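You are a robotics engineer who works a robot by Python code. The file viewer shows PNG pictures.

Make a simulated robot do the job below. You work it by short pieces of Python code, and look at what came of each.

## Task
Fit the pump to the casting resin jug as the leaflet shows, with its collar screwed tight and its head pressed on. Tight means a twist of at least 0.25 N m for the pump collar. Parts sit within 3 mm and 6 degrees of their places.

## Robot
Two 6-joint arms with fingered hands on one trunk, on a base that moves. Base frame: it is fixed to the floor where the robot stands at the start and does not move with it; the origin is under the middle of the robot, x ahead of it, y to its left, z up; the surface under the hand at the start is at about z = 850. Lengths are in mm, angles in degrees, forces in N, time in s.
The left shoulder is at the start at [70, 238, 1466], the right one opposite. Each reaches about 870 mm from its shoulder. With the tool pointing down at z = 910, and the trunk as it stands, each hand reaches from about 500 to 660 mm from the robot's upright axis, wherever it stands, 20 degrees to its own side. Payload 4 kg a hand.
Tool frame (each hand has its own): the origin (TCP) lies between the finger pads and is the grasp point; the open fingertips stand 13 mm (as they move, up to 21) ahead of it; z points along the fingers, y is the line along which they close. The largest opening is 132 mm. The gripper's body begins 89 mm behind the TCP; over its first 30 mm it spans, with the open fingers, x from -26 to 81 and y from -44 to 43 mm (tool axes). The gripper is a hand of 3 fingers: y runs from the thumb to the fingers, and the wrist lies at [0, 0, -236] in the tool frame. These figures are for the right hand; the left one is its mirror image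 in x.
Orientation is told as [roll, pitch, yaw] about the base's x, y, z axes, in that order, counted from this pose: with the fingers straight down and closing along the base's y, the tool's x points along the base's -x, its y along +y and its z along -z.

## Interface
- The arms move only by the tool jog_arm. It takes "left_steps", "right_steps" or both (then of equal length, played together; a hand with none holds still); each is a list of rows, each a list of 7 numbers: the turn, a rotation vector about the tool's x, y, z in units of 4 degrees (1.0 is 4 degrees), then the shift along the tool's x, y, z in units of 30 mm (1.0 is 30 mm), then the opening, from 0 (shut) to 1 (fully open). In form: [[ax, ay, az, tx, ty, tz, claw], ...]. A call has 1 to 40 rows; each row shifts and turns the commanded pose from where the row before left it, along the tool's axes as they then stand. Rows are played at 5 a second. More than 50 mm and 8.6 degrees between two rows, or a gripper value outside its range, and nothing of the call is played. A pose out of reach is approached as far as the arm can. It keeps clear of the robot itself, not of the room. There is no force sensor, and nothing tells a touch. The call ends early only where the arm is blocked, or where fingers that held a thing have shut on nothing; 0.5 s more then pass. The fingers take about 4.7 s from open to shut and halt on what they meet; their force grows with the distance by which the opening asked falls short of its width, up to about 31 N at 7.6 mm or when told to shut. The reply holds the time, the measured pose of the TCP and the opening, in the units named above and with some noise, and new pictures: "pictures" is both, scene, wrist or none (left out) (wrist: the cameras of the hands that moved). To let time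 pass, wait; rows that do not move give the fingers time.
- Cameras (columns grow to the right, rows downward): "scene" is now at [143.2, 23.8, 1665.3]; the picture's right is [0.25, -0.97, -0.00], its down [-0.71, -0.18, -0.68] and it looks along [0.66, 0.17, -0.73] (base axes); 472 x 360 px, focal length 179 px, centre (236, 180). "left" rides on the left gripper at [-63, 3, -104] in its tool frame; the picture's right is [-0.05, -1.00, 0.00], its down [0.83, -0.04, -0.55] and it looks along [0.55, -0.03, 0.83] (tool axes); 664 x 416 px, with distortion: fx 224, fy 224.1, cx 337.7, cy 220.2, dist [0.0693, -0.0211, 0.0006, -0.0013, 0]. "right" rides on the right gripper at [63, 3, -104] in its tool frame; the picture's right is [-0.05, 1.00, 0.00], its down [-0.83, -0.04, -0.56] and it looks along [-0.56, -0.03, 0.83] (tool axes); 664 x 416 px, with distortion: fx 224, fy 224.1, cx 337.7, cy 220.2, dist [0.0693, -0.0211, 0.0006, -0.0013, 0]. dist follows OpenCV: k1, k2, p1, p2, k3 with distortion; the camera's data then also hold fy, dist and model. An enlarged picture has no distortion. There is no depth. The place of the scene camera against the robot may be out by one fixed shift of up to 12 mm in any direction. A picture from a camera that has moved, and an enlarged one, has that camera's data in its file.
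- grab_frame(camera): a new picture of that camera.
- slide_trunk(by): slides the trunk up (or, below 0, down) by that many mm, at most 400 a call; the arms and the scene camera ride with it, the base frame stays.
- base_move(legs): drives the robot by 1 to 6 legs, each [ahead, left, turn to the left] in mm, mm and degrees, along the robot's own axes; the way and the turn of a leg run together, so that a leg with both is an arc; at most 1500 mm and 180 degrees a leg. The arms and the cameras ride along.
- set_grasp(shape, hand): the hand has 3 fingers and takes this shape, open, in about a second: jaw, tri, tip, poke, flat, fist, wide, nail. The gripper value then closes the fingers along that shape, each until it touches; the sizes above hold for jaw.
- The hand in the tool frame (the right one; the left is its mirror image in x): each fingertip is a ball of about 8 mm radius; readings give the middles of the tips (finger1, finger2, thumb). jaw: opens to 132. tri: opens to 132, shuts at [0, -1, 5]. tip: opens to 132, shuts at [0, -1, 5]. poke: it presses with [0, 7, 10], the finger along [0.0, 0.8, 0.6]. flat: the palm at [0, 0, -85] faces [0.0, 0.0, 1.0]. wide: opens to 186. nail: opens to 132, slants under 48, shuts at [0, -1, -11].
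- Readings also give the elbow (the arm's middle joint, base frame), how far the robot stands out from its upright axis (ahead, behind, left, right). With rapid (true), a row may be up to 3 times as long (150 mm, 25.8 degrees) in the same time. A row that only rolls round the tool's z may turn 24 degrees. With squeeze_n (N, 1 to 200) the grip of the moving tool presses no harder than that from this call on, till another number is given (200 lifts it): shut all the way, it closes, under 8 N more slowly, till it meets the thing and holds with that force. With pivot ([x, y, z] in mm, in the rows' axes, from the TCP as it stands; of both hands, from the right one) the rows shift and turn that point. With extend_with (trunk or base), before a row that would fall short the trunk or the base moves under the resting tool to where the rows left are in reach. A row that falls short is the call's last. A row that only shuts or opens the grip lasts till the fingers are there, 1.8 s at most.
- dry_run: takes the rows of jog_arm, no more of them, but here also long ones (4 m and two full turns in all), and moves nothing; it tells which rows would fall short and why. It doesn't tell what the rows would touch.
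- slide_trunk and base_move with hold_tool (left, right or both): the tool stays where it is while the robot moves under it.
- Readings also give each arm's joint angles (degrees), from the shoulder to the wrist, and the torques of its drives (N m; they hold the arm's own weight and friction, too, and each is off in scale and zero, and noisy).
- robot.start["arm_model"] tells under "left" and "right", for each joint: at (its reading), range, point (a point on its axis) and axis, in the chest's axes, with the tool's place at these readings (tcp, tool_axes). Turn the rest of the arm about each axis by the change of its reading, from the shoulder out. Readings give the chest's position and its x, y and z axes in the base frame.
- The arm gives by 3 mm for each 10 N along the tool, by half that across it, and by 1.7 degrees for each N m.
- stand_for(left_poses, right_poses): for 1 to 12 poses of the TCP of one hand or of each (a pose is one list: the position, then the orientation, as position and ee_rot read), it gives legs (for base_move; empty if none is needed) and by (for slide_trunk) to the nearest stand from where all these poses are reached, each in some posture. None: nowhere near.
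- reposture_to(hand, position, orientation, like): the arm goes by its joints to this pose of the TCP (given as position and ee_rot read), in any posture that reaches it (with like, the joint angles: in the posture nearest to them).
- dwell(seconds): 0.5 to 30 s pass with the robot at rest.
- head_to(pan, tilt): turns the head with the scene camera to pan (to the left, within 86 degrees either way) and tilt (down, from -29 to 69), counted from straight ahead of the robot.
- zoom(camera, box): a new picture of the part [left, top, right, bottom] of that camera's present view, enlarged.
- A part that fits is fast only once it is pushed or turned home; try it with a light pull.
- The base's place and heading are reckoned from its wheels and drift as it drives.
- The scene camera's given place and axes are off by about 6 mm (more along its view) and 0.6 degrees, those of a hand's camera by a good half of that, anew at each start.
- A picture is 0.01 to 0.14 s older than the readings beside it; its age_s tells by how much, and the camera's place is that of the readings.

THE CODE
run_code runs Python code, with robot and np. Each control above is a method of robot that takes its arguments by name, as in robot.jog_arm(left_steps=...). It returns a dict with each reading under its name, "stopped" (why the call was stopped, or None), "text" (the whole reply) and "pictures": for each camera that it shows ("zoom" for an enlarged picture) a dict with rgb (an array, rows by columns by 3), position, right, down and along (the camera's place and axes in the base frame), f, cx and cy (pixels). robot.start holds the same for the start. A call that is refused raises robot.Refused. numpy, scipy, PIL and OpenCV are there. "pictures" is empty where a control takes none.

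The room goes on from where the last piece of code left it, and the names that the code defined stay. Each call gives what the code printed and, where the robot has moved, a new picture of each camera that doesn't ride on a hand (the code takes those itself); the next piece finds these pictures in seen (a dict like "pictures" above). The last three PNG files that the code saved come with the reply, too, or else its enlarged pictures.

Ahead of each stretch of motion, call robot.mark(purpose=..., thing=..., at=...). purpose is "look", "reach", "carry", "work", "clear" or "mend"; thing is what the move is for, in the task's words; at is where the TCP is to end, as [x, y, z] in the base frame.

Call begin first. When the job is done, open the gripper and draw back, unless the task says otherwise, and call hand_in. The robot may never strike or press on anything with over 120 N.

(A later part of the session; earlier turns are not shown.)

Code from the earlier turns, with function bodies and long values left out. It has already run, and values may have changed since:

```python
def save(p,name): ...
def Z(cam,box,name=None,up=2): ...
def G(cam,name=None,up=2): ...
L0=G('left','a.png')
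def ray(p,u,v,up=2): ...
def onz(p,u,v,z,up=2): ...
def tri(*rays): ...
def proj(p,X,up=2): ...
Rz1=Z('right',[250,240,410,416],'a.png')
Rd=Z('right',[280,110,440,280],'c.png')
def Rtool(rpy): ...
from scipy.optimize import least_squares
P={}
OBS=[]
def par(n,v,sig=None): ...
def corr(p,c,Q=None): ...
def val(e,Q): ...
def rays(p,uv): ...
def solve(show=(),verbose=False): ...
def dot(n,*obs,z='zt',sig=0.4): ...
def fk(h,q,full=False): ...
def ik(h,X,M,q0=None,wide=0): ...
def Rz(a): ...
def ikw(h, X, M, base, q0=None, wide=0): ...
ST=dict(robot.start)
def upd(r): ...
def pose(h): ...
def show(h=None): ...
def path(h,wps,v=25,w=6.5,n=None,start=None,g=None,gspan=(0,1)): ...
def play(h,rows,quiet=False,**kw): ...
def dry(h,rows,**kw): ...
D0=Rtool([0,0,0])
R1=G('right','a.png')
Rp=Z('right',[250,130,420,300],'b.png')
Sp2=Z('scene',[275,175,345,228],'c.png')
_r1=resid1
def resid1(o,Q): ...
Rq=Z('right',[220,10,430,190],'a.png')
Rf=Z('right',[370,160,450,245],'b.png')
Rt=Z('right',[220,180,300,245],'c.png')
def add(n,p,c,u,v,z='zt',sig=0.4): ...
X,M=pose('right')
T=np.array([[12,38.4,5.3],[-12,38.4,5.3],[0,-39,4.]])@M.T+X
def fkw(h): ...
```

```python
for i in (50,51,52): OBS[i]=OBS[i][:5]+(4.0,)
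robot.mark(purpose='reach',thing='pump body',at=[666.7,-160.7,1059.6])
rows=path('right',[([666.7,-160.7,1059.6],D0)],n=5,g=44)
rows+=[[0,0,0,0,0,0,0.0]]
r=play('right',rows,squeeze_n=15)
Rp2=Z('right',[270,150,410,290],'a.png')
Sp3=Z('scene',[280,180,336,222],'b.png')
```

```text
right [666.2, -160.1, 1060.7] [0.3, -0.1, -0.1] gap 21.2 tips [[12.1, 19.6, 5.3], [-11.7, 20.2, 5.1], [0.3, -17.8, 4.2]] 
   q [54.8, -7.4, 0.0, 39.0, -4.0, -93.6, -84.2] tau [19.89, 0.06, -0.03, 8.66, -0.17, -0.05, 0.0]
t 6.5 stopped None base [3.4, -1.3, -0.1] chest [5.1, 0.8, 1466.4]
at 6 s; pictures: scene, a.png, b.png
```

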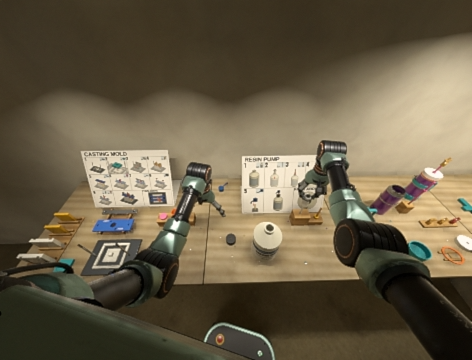

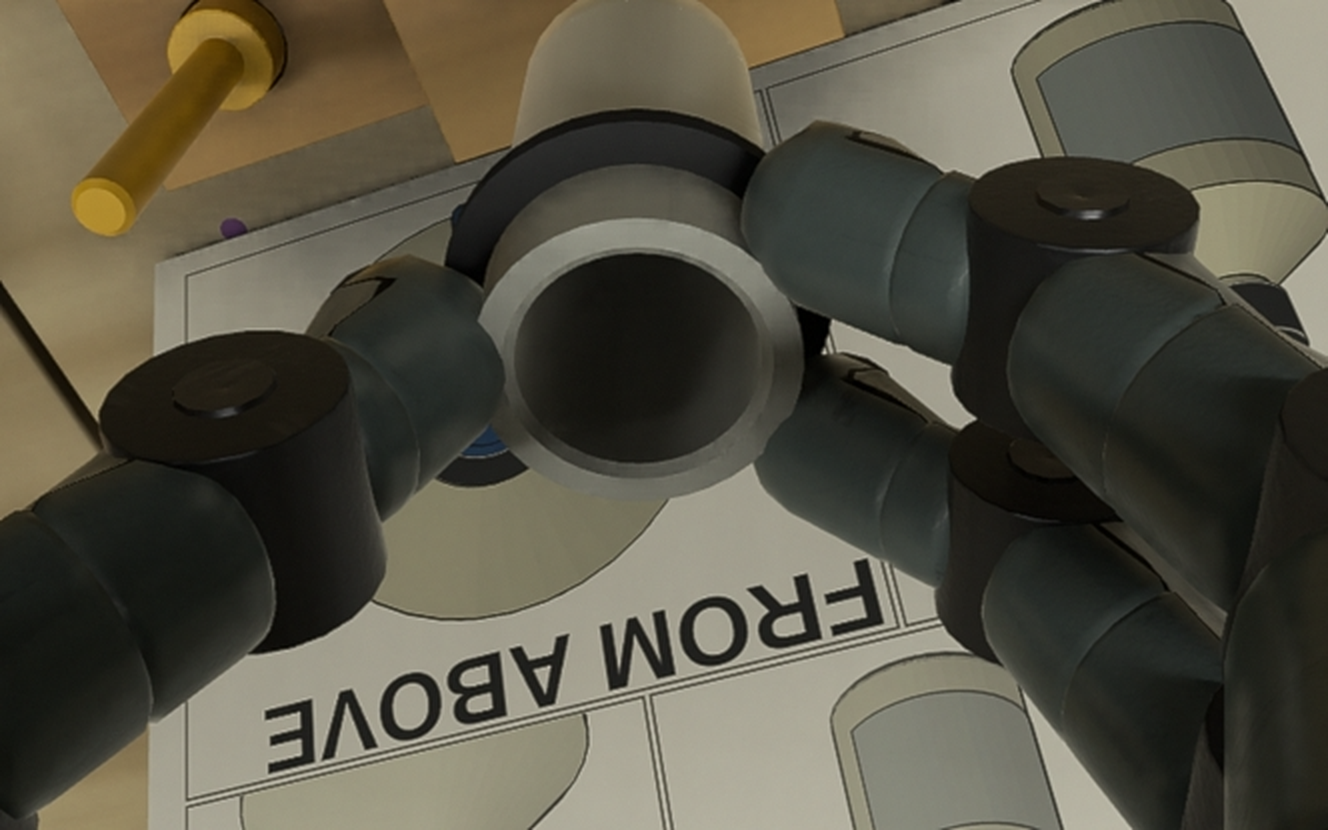

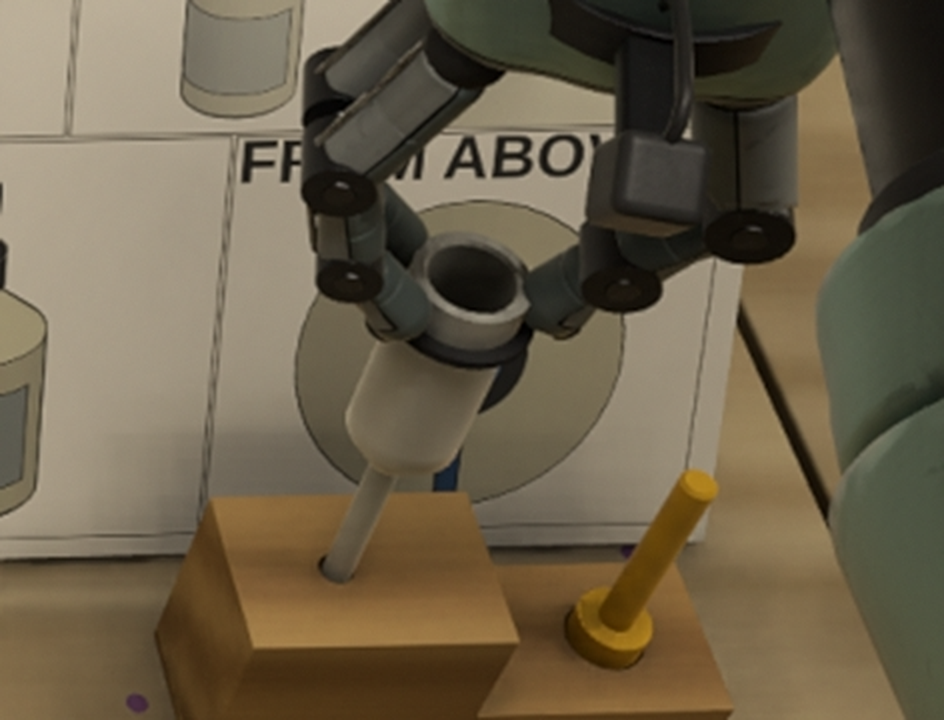

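```python
def fit(obs,init,pri=None,verbose=True):
    names=list(init)
    def f(x):
        Q={**P,**dict(zip(names,x))}
        return np.concatenate([resid1(o,Q) for o in obs]+[[(Q[n]-m)/s for n,(m,s) in (pri or {}).items()]])
    r=least_squares(f,[init[n] for n in names]); sd=np.sqrt(np.diag(np.linalg.pinv(r.jac.T@r.jac)))
    if verbose: print('; '.join(f'{n}={x:.2f}±{s_:.2f}' for n,x,s_ in zip(names,r.x,sd)),'res',r.fun)
    return dict(zip(names,r.x))
def intool(h,X):
    X0,M=pose(h); return M.T@(np.array(X)-X0)
f=fit([('circ',Rp2,'R',[(645,218),(803,360),(640,500),(500,282),(530,462)],('x','y','z','pr'),0.15),('circ',Rp2,'R',[(513,355),(761,358),(640,253),(637,463)],('x','y','z-1','pri'),0.15)],dict(x=666,y=-159,z=1058))
print(intool('right',list(f.values())),intool('right',Rp2['position']))
f=fit([('circ',Rp2,'R',[(640,164)],(f['x'],f['y'],'z','pr'),0.15),('circ',Rp2,'R',[(640,119)],(f['x'],f['y'],'z','prf'),0.15),('circ',Rp2,'R',[(640,109)],(f['x'],f['y'],'z2','prf'),0.15)],dict(z=1047,z2=1044))
```

```text
x=667.70±0.27; y=-158.24±0.08; z=1057.94±0.42 res [ 0.02 -0.19  0.11 -0.65 -1.51  1.65  0.41  0.01  0.76]
[-1.49  1.85  2.77] [  62.82    3.14 -104.19]
z=1046.28±0.28; z2=1043.36±0.42 res [-1.07  1.15  0.  ]
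at 6 s; pictures: none, as the robot has not moved
```

```python
X,M=pose('right')
rows=path('right',[(X+[0,0,45],None),(X+[0,0,90],None),([683,-160,1252],None)],v=16)
r=dry('right',rows)
print(ikw('right',[683,-160,1252],D0,(5,0.8,0,1466)))
if 'every row is in reach' in r['text']:
    robot.mark(purpose='carry',thing='pump body',at=[683,-160,1280])
    play('right',rows)
    r=upd(robot.slide_trunk(by=27)); show()
    R2=G('right','a.png'); Rp3=Z('right',[290,100,390,250],'b.png'); Sp4=Z('scene',[270,130,390,225],'c.png')
```

```text
15 every row is in reach
right fingertips at the last pose, as now bent (base frame): [[672.0, -140.0, 1247.0], [696.0, -140.0, 1247.0], [684.0, -178.0, 1248.0]]
(array([  71.46,   -7.68,    0.  ,   40.85,   -2.64, -112.6 ,  -83.72]), np.float64(3.9204644250744527e-13))
right [685.8, -158.4, 1251.5] [-0.1, -0.2, 0.0] gap 21.0 tips [[11.4, 20.0, 6.1], [-12.4, 19.7, 6.1], [0.3, -17.8, 4.2]] 
   q [71.2, -7.8, 0.0, 42.2, -2.7, -113.2, -83.7] tau [21.02, -0.77, -0.16, 8.23, -0.05, -0.12, 0.02]
t 9.8 stopped None base [3.4, -1.3, -0.1] chest [5.4, 0.5, 1466.4]
left [533.6, 252.5, 1013.9] [0.0, 0.2, -0.1] gap 131.8 tips [[-11.6, 74.1, 5.0], [12.0, 73.7, 5.0], [0.0, -74.5, 3.7]] 
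   q [21.6, 2.3, 0.0, 82.0, 2.2, -103.5, 89.6] tau [12.92, 0.62, -0.79, 6.53, 0.0, -0.13, 0.02]
right [686.4, -159.2, 1278.2] [-0.1, -0.2, 0.0] gap 21.0 tips [[11.4, 20.0, 6.1], [-12.4, 19.7, 6.1], [0.3, -17.8, 4.2]] 
   q [71.3, -7.8, 0.0, 41.8, -2.7, -112.9, -83.7] tau [22.02, 0.18, -0.09, 8.04, 0.04, -0.05, -0.03]
t 10.8 stopped None base [3.4, -1.3, -0.1] chest [4.7, 0.8, 1493.4]
at 11 s; pictures: scene, a.png, b.png, c.png
```

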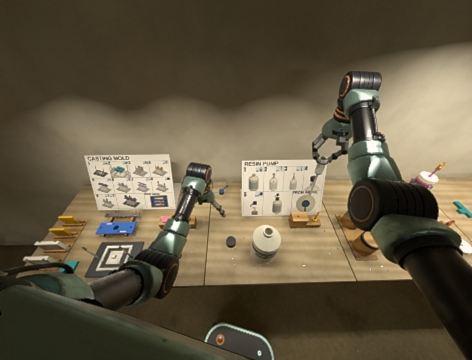

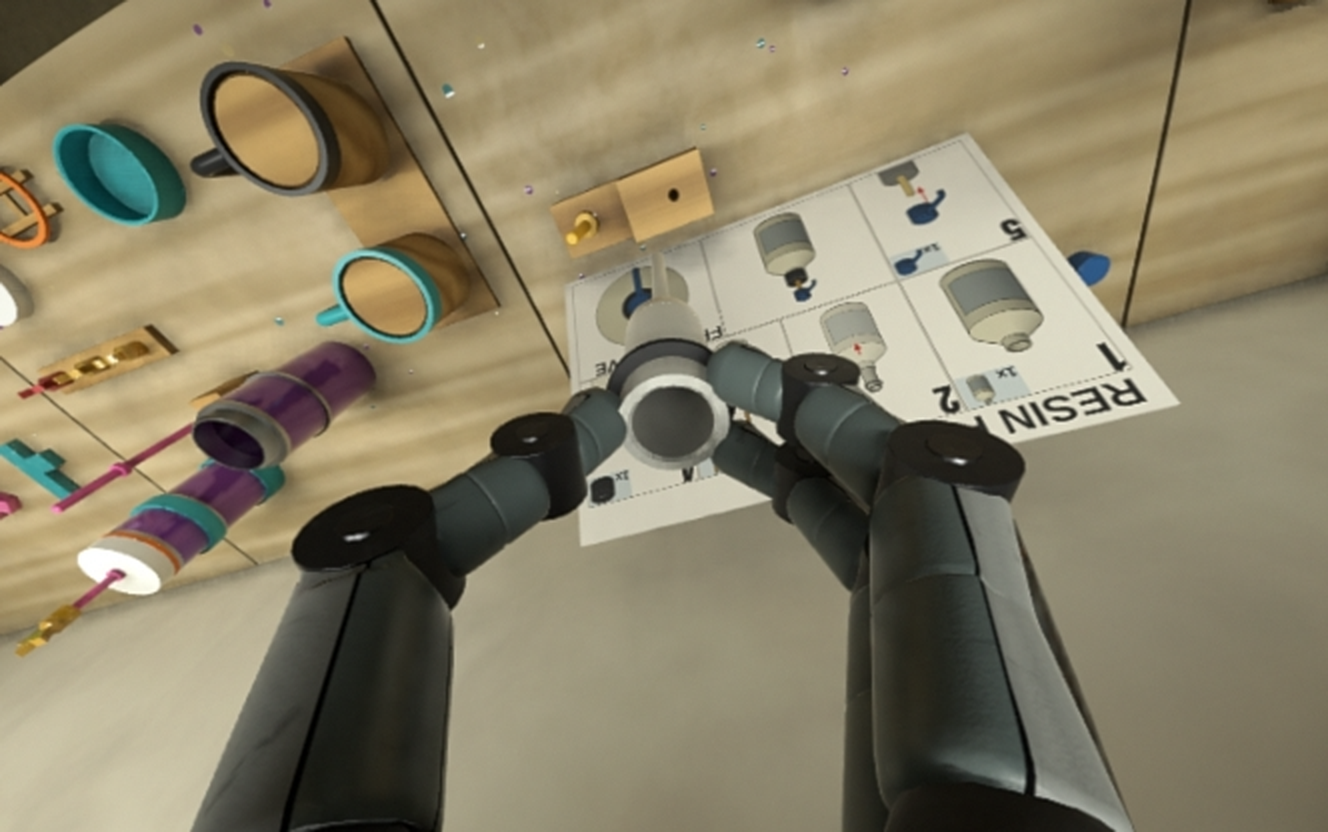

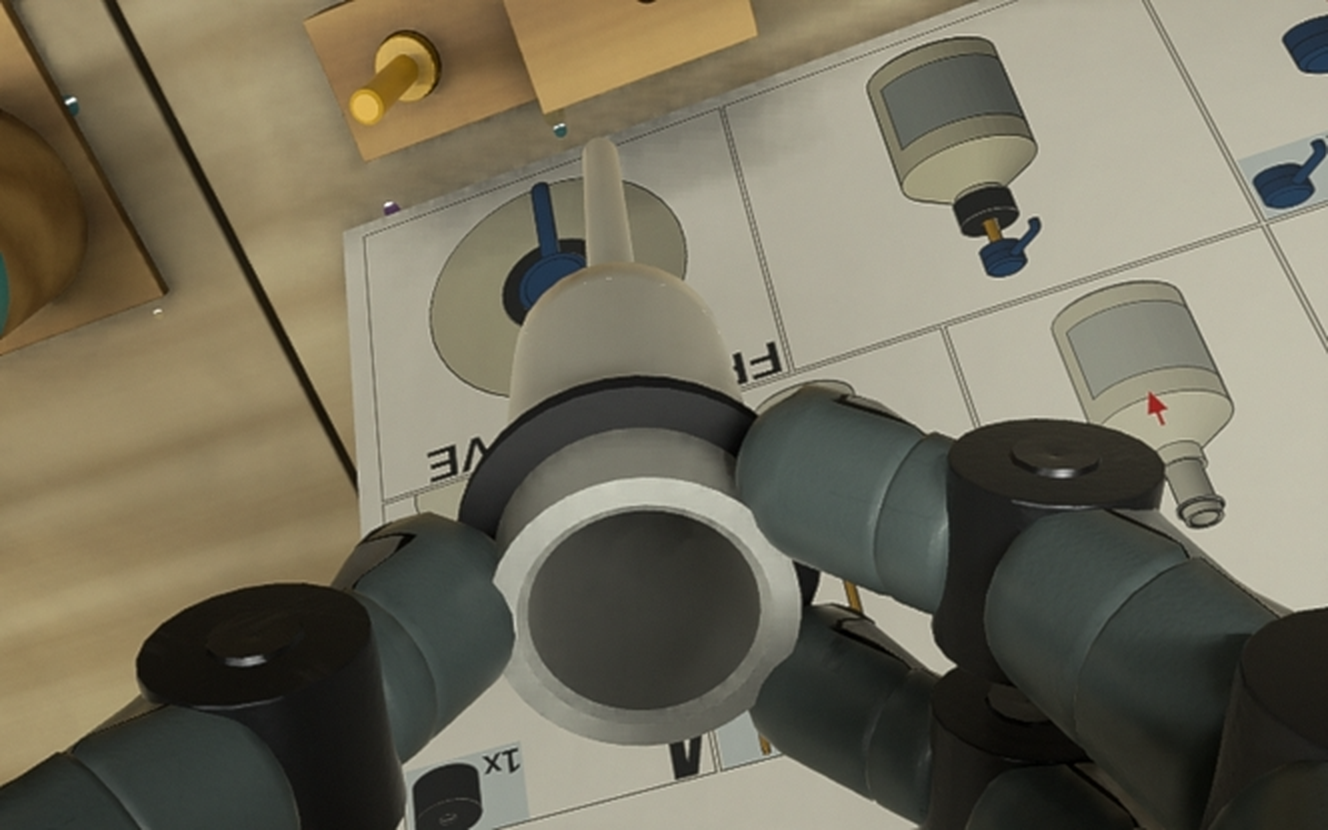

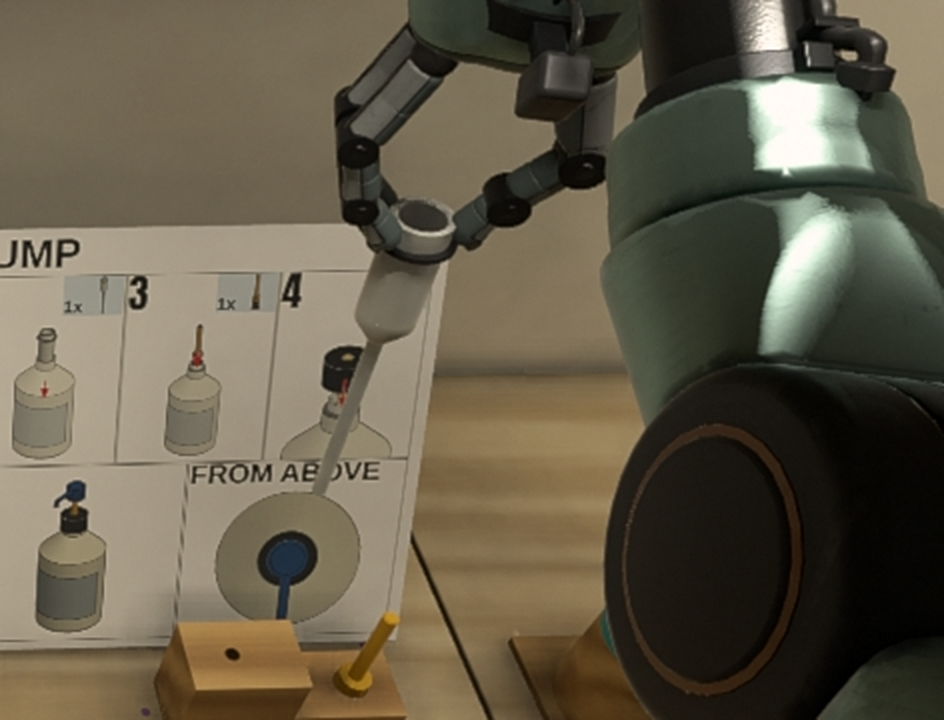

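```python
tip,e=tri(ray(corr(Rp3,'R'),600,152),ray(corr(Sp4,'S'),319,491)); print(tip,e,intool('right',tip))
f=fit([('circ',Rp3,'R',[(650,477),(801,612),(645,745),(512,542),(540,708)],('x','y','z','pr'),0.15),('circ',Rp3,'R',[(527,610),(761,610),(645,510),(643,710)],('x','y','z-1','pri'),0.15)],dict(x=686,y=-159,z=1275))
top=np.array(list(f.values())); print(intool('right',top),intool('right',Rp3['position']))
print(tri(ray(corr(Rp3,'R'),645,610),ray(corr(Sp4,'S'),423,216)))
print(np.linalg.norm(top-tip))
J=np.array([P['jx'],P['jy']]); PL=np.array([P['sx'],P['sy']])
def Rh(az,tilt=0,hand='right',up=True):
    # tool z horizontal at azimuth az, tilted down by tilt; camera on top
    a,t=np.radians([az,tilt]); z=np.array([np.cos(a)*np.cos(t),np.sin(a)*np.cos(t),-np.sin(t)])
    u=np.array([np.cos(a)*np.sin(t),np.sin(a)*np.sin(t),np.cos(t)])
    x=u if hand=='right' else -u
    return np.stack([x,np.cross(z,x),z],1)
for h1 in (15,20,25,30,35):
    b=J-(Rz(h1)@[683,-157,0])[:2]
    print('h',h1,'base',b,'left tcp',b+(Rz(h1)@[530,253,0])[:2])
    for cz in (1280,1330,1380):
        for az in (10,):
            q,e=ikw('right',[*PL,948],Rh(az),(*b,h1,cz),q0=[20,10,0,60,0,10,-90]); 
            q2,e2=ikw('right',[*J,1160],Rh(az+25),(*b,h1,cz),q0=q)
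            print('  ',cz,az,q.round(0),round(e,1),q2.round(0),round(e2,1))
c=corr(R2,'R'); print('mugs',onz(c,270,125,950),onz(c,385,295,950),onz(c,347,37,851),onz(c,497,305,851))
```

```text
[ 685.61 -168.69 1074.82] [0.1344180214276222, 0.13441802142752904] [  1.5   -9.14 203.39]
x=686.86±0.26; y=-156.19±0.08; z=1275.77±0.42 res [ 0.31 -0.37  0.14 -1.   -1.02  1.22  0.14  0.46  0.84]
[-0.45  3.02  2.43] [  63.14    3.52 -103.83]
(array([ 684.72, -155.82, 1277.63]), [0.23840663822405736, 0.2384066382241197])
201.34217428898083
h 15 base [-219.45  -44.4 ] left tcp [227.01 337.15]
   1280 10 [  38.   16.    0.   43.  -86.    5. -172.] 32.0 [  18.   -0.    0.  110. -150.   43. -113.] 0.0
   1330 10 [  38.   15.    0.   39.  -87.    4. -172.] 51.3 [  14.   -0.    0.  106. -144.   36. -120.] 0.0
   1380 10 [  44.   11.    0.   18. -164.  -19.  -97.] 60.1 [  11.   -0.    0.  101. -135.   29. -131.] 0.0
h 20 base [-214.6  -105.35] left tcp [196.91 313.67]
   1280 10 [  36.   15.    0.   40. -164.  -12.  -94.] 9.7 [  17.   -5.    0.  112. -160.   42. -110.] 0.0
   1330 10 [  41.   13.    0.   25. -164.  -20.  -95.] 21.8 [  13.   -4.    0.  107. -155.   34. -116.] 0.0
   1380 10 [  42.   12.    0.   17. -164.  -23.  -95.] 41.1 [  10.   -4.    0.  102. -147.   27. -124.] 0.0
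h 25 base [-204.45 -165.64] left tcp [168.97 287.65]
   1280 10 [  31.   16.    0.   48. -142.  -11. -114.] 0.0 [  16.   -7.    0.  112. -164.   40. -109.] 8.6
   1330 10 [  38.   14.    0.   27. -164.  -24.  -94.] 1.5 [  12.   -9.    0.  108. -164.   32. -112.] 1.6
   1380 10 [  42.   13.    0.   15. -164.  -29.  -94.] 22.6 [   9.   -8.    0.  103. -159.   24. -118.] 0.0
h 30 base [-189.08 -224.81] left tcp [143.41 259.29]
   1280 10 [  25.   16.    0.   58. -105.  -13. -150.] 0.0 [  15.   -8.    0.  111. -164.   36. -110.] 24.1
   1330 10 [  29.   14.    0.   41. -140.  -20. -116.] 0.0 [  11.   -9.    0.  107. -164.   28. -113.] 16.5
   1380 10 [  42.   13.    0.   11. -160.  -35.  -97.] 7.5 [   8.  -10.    0.  102. -164.   21. -115.] 8.5
h 35 base [-168.62 -282.43] left tcp [120.41 228.82]
   1280 10 [  20.   15.    0.   65.  -88.  -19. -167.] 0.0 [  14.   -9.    0.  110. -164.   31. -112.] 39.2
   1330 10 [  23.   13.    0.   51. -118.  -22. -138.] 0.0 [  10.  -11.    0.  106. -164.   23. -115.] 31.0
   1380 10 [  32.   12.    0.   27. -144.  -32. -112.] 0.0 [   7.  -12.    0.  100. -164.   16. -117.] 22.5
mugs [ 608.66 -460.39  950.  ] [ 735.39 -428.63  950.  ] [ 547.32 -432.78  851.  ] [ 776.26 -370.83  851.  ]
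at 11 s; pictures: none, as the robot has not moved
```

```python
SL=Z('scene',[60,190,220,300],'a.png')
L1=G('left','b.png')
print(robot.stand_for(right_poses=[[481,-19,1278,0,0,20]])['text'])
```

```text
legs: [[0.0, 75.0, 0.0], [0.0, 0.0, 30.0]]
by: 0.0
at 11 s; pictures: scene, a.png, b.png
```

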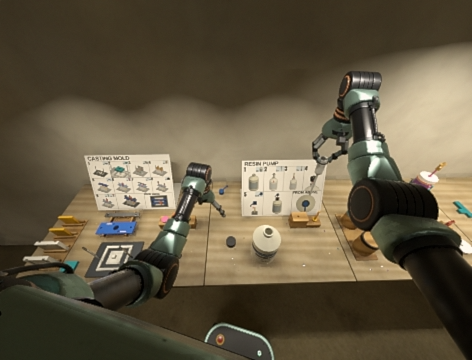

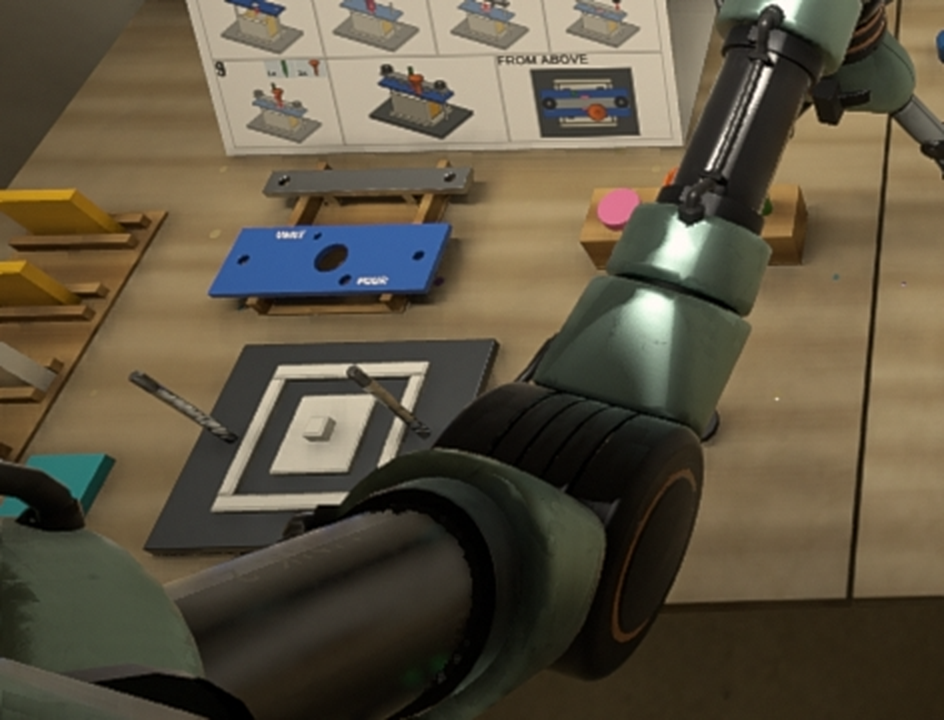

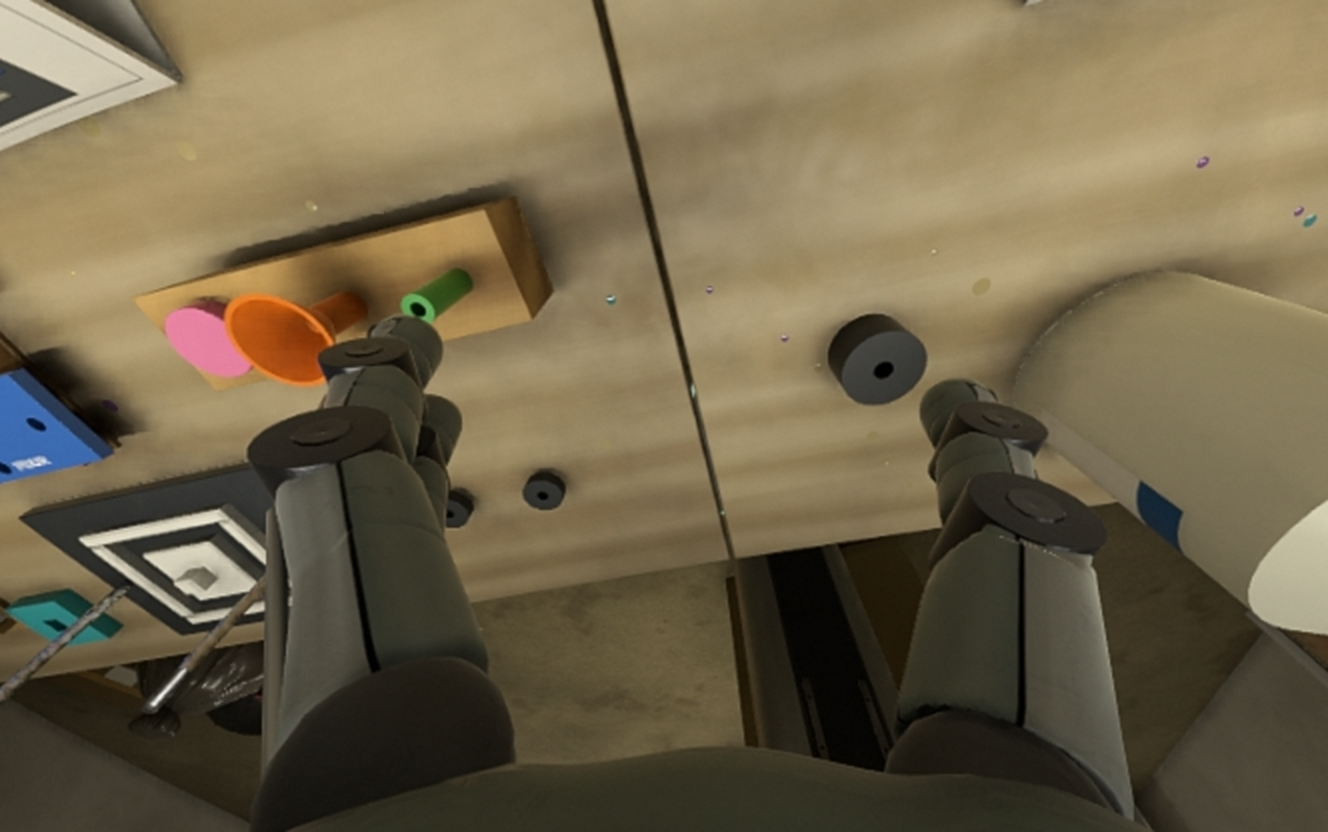

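```python
print('rod',tri(ray(corr(SL,'S'),353,372),ray(corr(L1,'L'),150,708)),'pink',tri(ray(corr(SL,'S'),618,207),ray(corr(L1,'L'),210,342)))
dot('d14',(L0,'L',1255,169),(L1,'L',1203,161),(R1,'R',934,76),(R2,'R',845,71),sig=0.8)
add('d11',L1,'L',1309,219,sig=.8);add('d12',L1,'L',1298,211,sig=.8)
add('d5',L1,'L',784.5,338,sig=.7);add('d7',L1,'L',709.5,289,sig=.7);add('d8',L1,'L',610.5,299,sig=.7);add('d4',L1,'L',981,286,sig=.7)
LT1=Z('left',[150,140,250,230]);LT2=Z('left',[440,170,540,250])
def leg(bx,by,bh):
    x,y,h=ST['robot x, y, heading']; th=np.radians(bh-h); d=(Rz(h).T@[bx-x,by-y,0])
    k=(th/2)/np.sin(th/2) if abs(th)>1e-6 else 1
    a=k*(Rz(-(bh-h)/2)@d); return [float(a[0]),float(a[1]),float(bh-h)]
b=J-(Rz(20)@[683,-156,0])[:2]
print(b,leg(*b,20))
robot.mark(purpose='carry',thing='pump body',at=[481,-19,1278])
r=upd(robot.base_move(legs=[leg(*b,20)])); show()
R3=G('right','a.png'); Rm=Z('right',[280,70,380,170],'b.png')
```

```text
rod (array([305.27, 540.73, 984.82]), [0.6412643997695784, 0.6412643997697652]) pink (array([496.16, 474.39, 912.21]), [0.406715999720645, 0.40671599972045686])
[-214.25 -106.29] [-233.71730682275486, -66.1383946619401, 20.1]
left [196.5, 311.6, 1013.8] [0.0, 0.1, 19.3] gap 131.8 tips [[-11.6, 74.1, 5.0], [12.0, 73.7, 5.0], [0.0, -74.5, 3.7]] 
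   q [21.6, 2.3, 0.0, 82.0, 2.2, -103.5, 89.6] tau [12.67, 0.83, -0.45, 6.06, -0.05, 0.05, -0.04]
right [475.3, -27.7, 1280.0] [0.0, -0.4, 19.4] gap 21.6 tips [[12.0, 19.6, 5.1], [-11.4, 20.2, 4.5], [0.3, -17.8, 4.2]] 
   q [71.3, -7.8, 0.0, 41.8, -2.7, -112.9, -83.7] tau [22.07, 0.41, 0.06, 8.33, 0.07, 0.0, 0.05]
t 13.3 stopped None base [-223.3, -104.6, 19.4] chest [-221.2, -102.5, 1493.5]
at 13 s; pictures: scene, a.png, b.png
```

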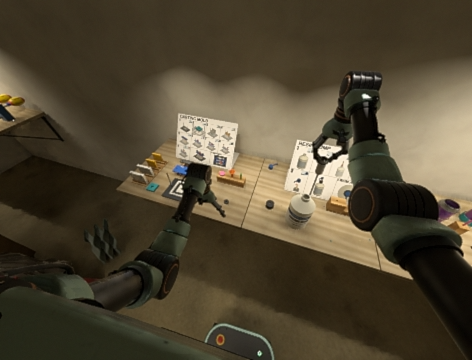

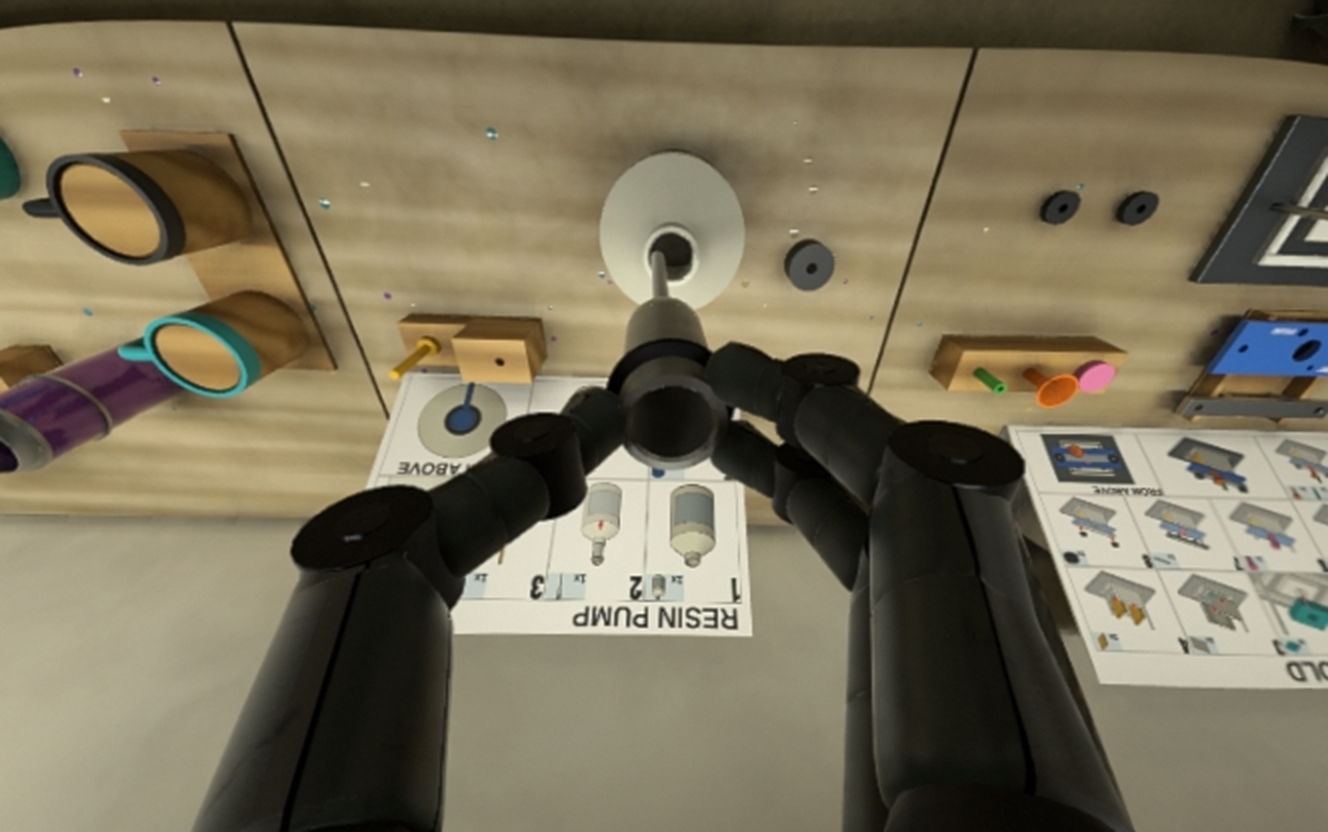

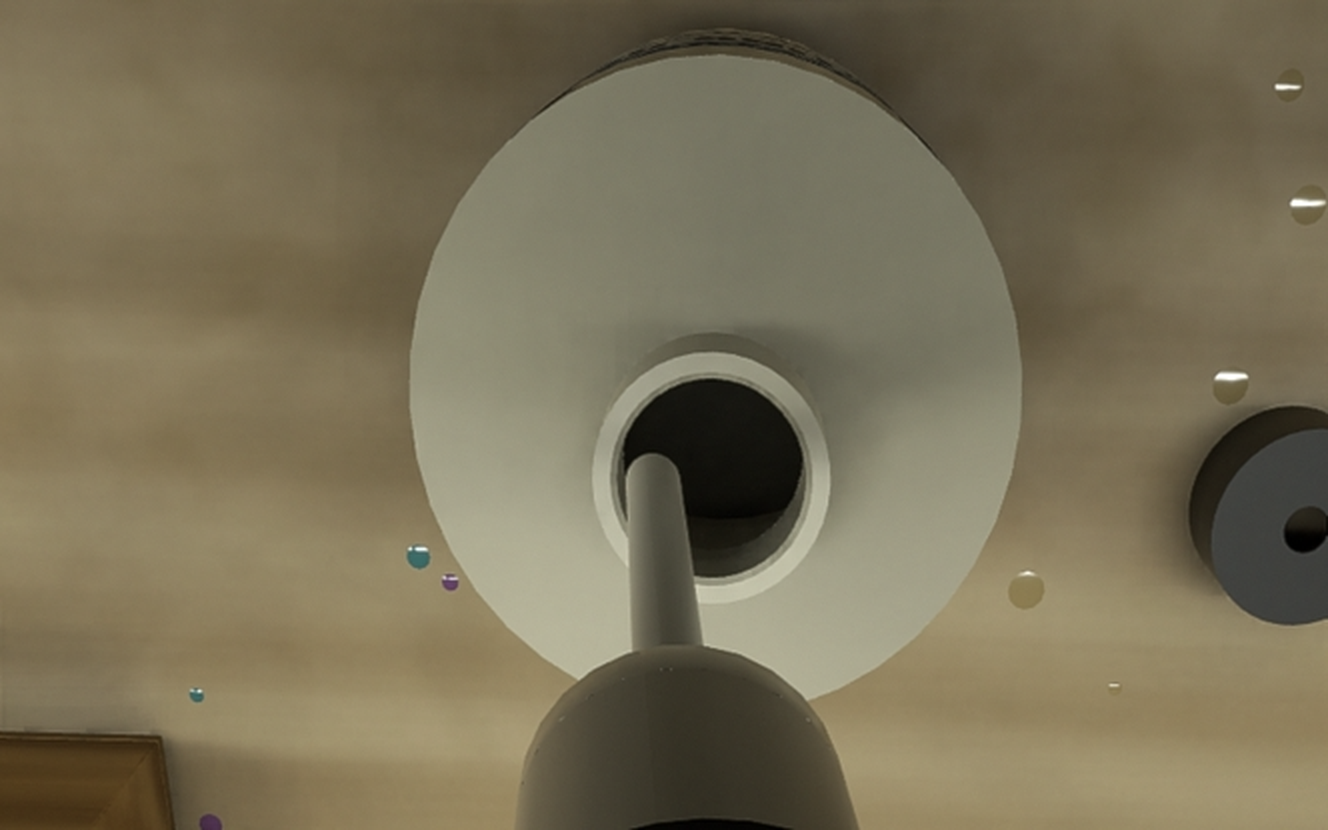

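```python
_corr=corr
J0=np.array([481.,-19,0])
def corr(p,c,Q=None):
    Q=Q or P
    q=_corr(p,c[0],Q)
    if len(c)>1:
        k=c[1:]; Rr=Rz(Q[f'F{k}a'])
        q['position']=Rr@(q['position']-J0)+J0+[Q[f'F{k}x'],Q[f'F{k}y'],0]
        for n in('right','down','along'): q[n]=Rr@q[n]
    return q
def frame(k):
    par(f'F{k}x',0,15);par(f'F{k}y',0,15);par(f'F{k}a',0,1.5)
def now(X,k):
    return Rz(P[f'F{k}a']).T@(np.array(X,float)-J0-[P[f'F{k}x'],P[f'F{k}y'],0])+J0
frame(1)
add('d11',Rm,'R1',418,556);add('d12',Rm,'R1',450,582);add('d2',Rm,'R1',196.5,695);add('d4',Rm,'R1',1026,590);add('d6',Rm,'R1',1114.5,688);add('d9',Rm,'R1',1308,205)
add('d3',R3,'R1',491,133,sig=.8);add('d13',R3,'R1',387.5,295.5,sig=.8);add('ph',R3,'R1',499.5,362,'zb',sig=.8);add('d8',R3,'R1',919,324,sig=.8)
OBS.append(('pt',Rm,'R1',[(1306,529.5)],('cx','cy','zt+ch'),0.4))
mo=[(592,475),(830,477),(712,351),(715,603)]
OBS.append(('circ',Rm,'R1',mo,('jx','jy','jzt','jro'),0.2))
OBS.append(('circ',Rm,'R1',[(713,379),(712,577),(805,475)],('jx','jy','jzt-1','jri'),0.2))
OBS.append(('circ',Rm,'R1',[(409,380),(1022,380),(720,54)],('jx','jy','jzs','jR'),0.3))
solve()
print('jug now',now([P['jx'],P['jy'],P['jzt']],1))
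f=fit([('circ',Rm,'R',mo,('x','y','jzt','jro'),0.2)],dict(x=480,y=-20))
Sm=Z('scene',[270,135,380,218],'a.png'); Rp4=Z('right',[290,100,390,250],'b.png'); L2=G('left','c.png')
```

```text
cost 67.04482287473056 338
St0=-1.32±1.37; Sr0=-0.11±0.11; St1=6.91±1.61; Sr1=0.35±0.09; St2=2.06±1.43; Sr2=0.05±0.06; Lt0=-3.53±0.94; Lr0=-0.26±0.19; Lt1=6.20±1.55; Lr1=0.25±0.18; Lt2=-0.13±0.96; Lr2=0.26±0.13; Rt0=3.74±0.23; Rr0=-0.02±0.07; Rt1=-1.96±0.27; Rr1=-0.27±0.07; Rt2=4.28±1.24; Rr2=-0.37±0.03; zt=850.70±1.13; zb=925.32±1.12; cx=483.85±0.79; cy=133.68±0.45; ch=29.91±0.35; cr=23.17±0.14; chr=5.62±0.17; jx=480.84±0.68; jy=-19.52±0.33; jR=55.70±0.13; jzs=1000.52±1.13; jzt=1056.07±1.33; jro=18.99±0.10; jri=14.98±0.12; jzn=1037.09±1.52; hx=767.88±1.19; hy=270.97±0.78; hh=23.11±0.88; hr=15.89±0.33; px=666.56±0.67; py=-158.94±0.19; pz=1058.38±1.20; pr=14.82±0.12; pri=11.05±0.13; pzf=1047.29±1.24; prf=18.75±0.16; ptr=4.01±0.23; prb=14.30±0.17; zl=884.92±1.32; sx=689.91±0.87; sy=-245.37±0.35; sz=965.43±1.25; sr=4.75±0.16; spz=896.06±1.28; spr=10.89±0.18; sx0=689.98±0.82; sy0=-245.11±0.36; tr=8.13±0.25; F1x=1.34±0.38; F1y=8.09±0.47; F1a=0.77±0.10
41 circ S ('jx', 'jy', 'jzs', 'jR') [ 0.18 -0.46  0.32 -0.04 -1.23 -0.73 -0.11]
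42 circ S ('jx', 'jy', 'zt+0.5', 'jR') [-0.92 -1.75 -0.46]
44 circ R ('jx', 'jy', 'zt+0.5', 'jR') [-1.1  -1.84 -0.66 -0.19]
47 circ L ('jx', 'jy', 'zt+0.5', 'jR') [-1.53 -1.04 -2.18 -1.6  -0.88]
86 pt S ('sx', 'sy', 'sz') [ 0.26 -1.04]
100 pt L ('_d11x', '_d11y', 'zt') [0.54 1.63]
jug now [ 479.38  -27.58 1056.07]
x=479.41±0.14; y=-27.58±0.14 res [-0.24 -0.24  0.07  0.05]
at 13 s; pictures: a.png, b.png, c.png
```

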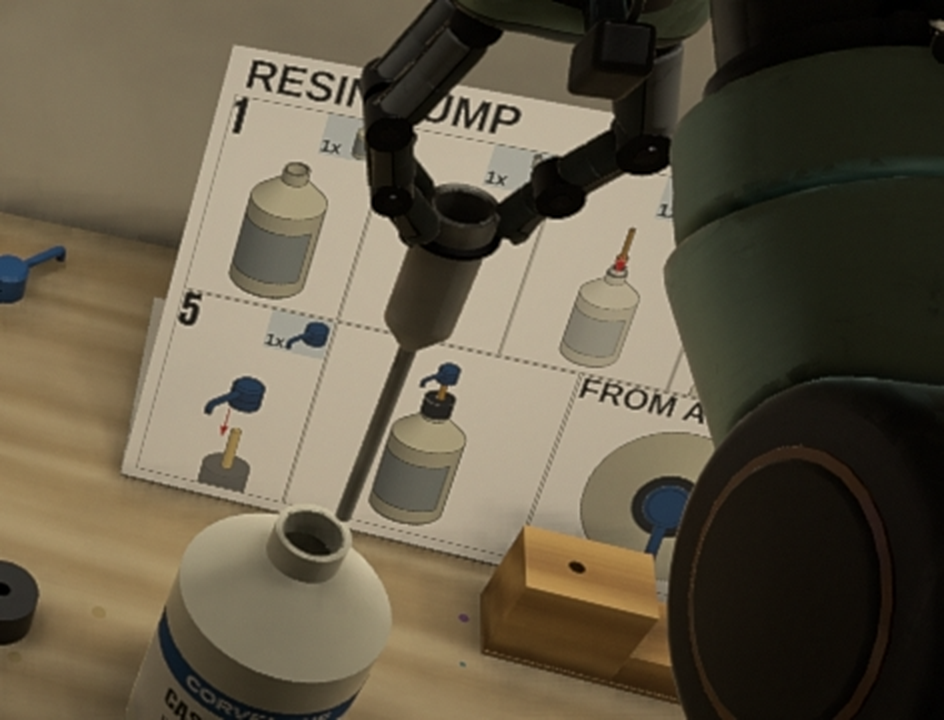

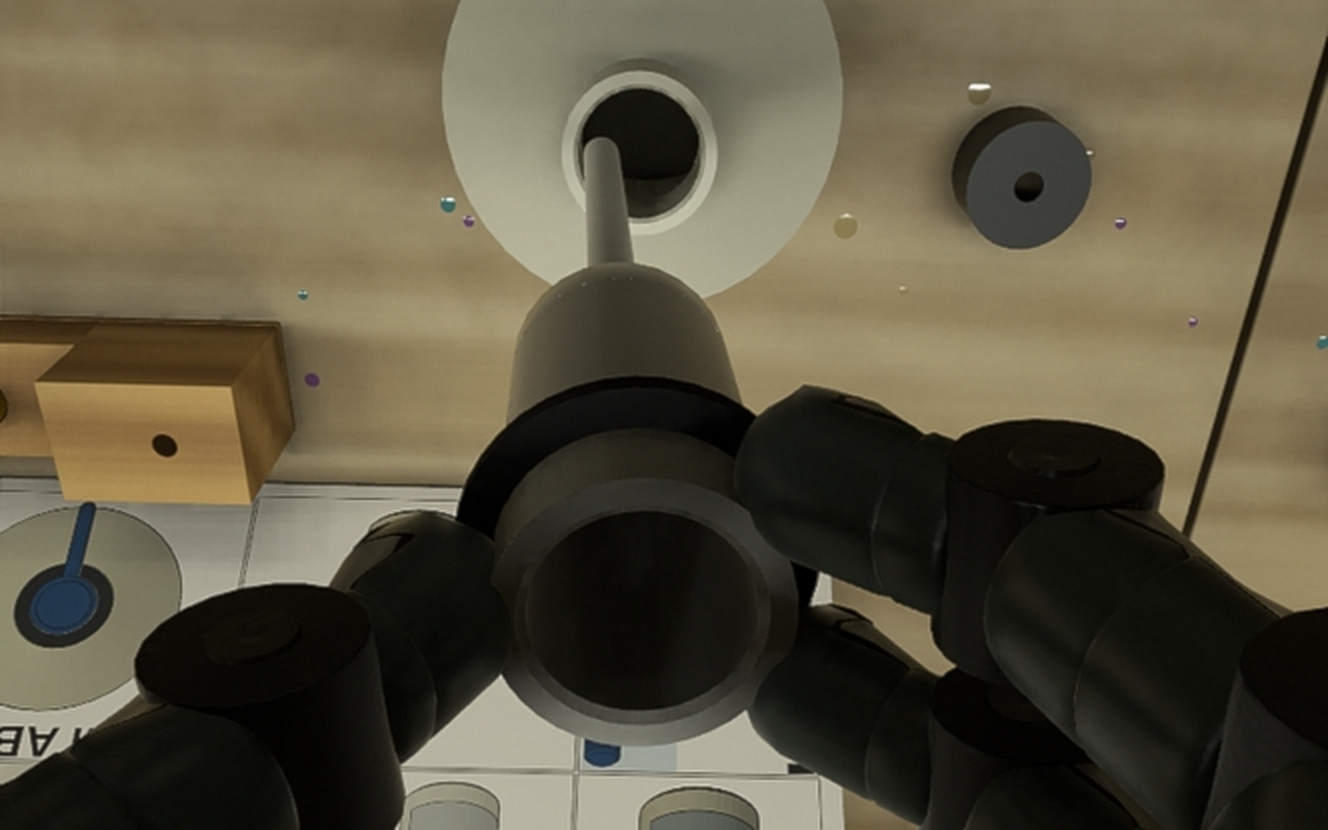

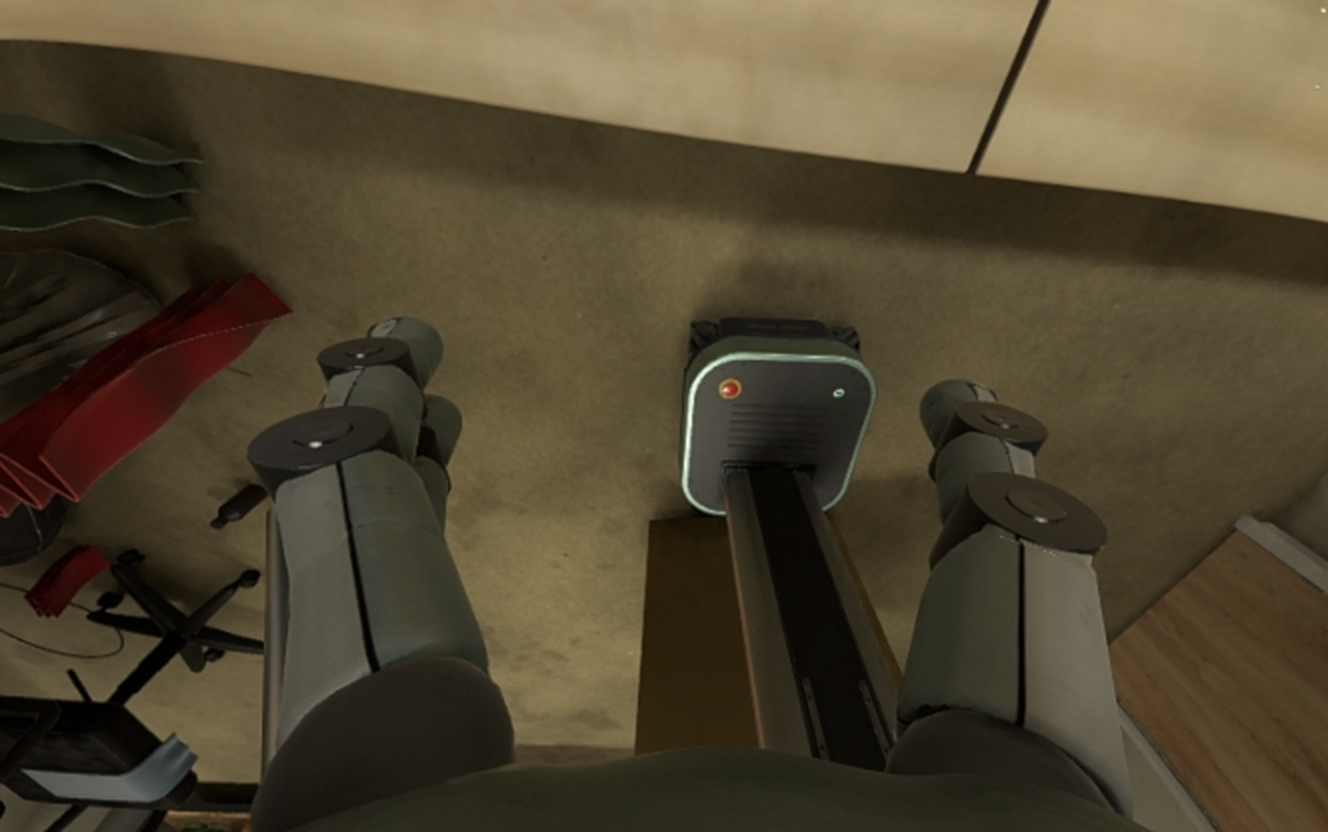

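```python
print(ST['text'][:300])
Lb=Z('left',[300,140,480,390],'a.png')
c=corr(L2,'L')
def torob(X):
    x,y,h=ST['robot x, y, heading']; return Rz(h).T@(np.array(X)-[x,y,0])
for uv in [(650,520),(636,745),(828,512),(550,745),(1237,530),(1110,640),(290,312),(240,505),(255,578),(200,160)]:
    X=onz(c,*uv,0); print(uv,X,torob(X))
for uv in [(720,318),(825,320),(688,370),(876,385),(684,495),(775,352)]:
    print(uv,[torob(onz(c,*uv,z)) for z in (30,200,300)])
print(tri(ray(c,730,388),ray(corr(seen['scene'],'S'),220,339.5,1)),torob(tri(ray(c,730,388),ray(corr(seen['scene'],'S'),220,339.5,1))[0]))
```

```text
time_s: 13.3
left_position: [196.5, 311.6, 1013.8]
left_ee_rot: [0.0, 0.1, 19.3]
left_finger_gap: 131.8
left_shape: jaw
left_fingertips: [[-11.6, 74.1, 5.0], [12.0, 73.7, 5.0], [0.0, -74.5, 3.7]]
left_joint angles: [21.6, 2.3, 0.0, 82.0, 2.2, -103.5, 89.6]
left_joint torques: [12.67, 0.83, -0.45, 6.
(650, 520) [-784.07    4.73    0.  ] [-492.62  289.39    0.  ]
(636, 745) [-2321.04  -491.79     0.  ] [-2107.25   331.58     0.  ]
(828, 512) [-524.63 -536.26    0.  ] [-427.6  -307.06    0.  ]
(550, 745) [-2473.68   -69.52     0.  ] [-2110.95   780.58     0.  ]
(1237, 530) [  -80.81 -1812.89     0.  ] [ -433.03 -1658.63     0.  ]
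(1110, 640) [ -690.11 -1962.25     0.  ] [-1057.34 -1597.12     0.  ]
(290, 312) [-450.43 1056.9     0.  ] [ 171.57 1170.99    0.  ]
(240, 505) [-1188.09  1226.16     0.  ] [-467.99 1575.67    0.  ]
(255, 578) [-1553.48  1210.98     0.  ] [-817.67 1682.72    0.  ]
(200, 160) [-173.91 1199.57    0.  ] [ 479.78 1213.72    0.  ]
(720, 318) [array([226.89, 127.24,  30.  ]), array([283.57, 147.96, 200.  ]), array([316.91, 160.15, 300.  ])]
(825, 320) [array([ 232.45, -131.9 ,   30.  ]), array([288.26, -70.79, 200.  ]), array([321.1 , -34.85, 300.  ])]
(688, 370) [array([ 84.26, 197.24,  30.  ]), array([163.16, 207.06, 200.  ]), array([209.58, 212.83, 300.  ])]
(876, 385) [array([  61.79, -310.06,   30.  ]), array([ 144.2 , -221.19,  200.  ]), array([ 192.67, -168.92,  300.  ])]
(684, 495) [array([-350.26,  182.17,   30.  ]), array([-203.65,  194.34,  200.  ]), array([-117.4 ,  201.49,  300.  ])]
(775, 352) [array([144.55, -23.97,  30.  ]), array([214.06,  20.32, 200.  ]), array([254.95,  46.37, 300.  ])]
(array([-125.29,   54.05,  245.72]), [1.8283134437811561, 1.8283134437811426]) [145.15 117.09 245.72]
at 13 s; pictures: a.png
```

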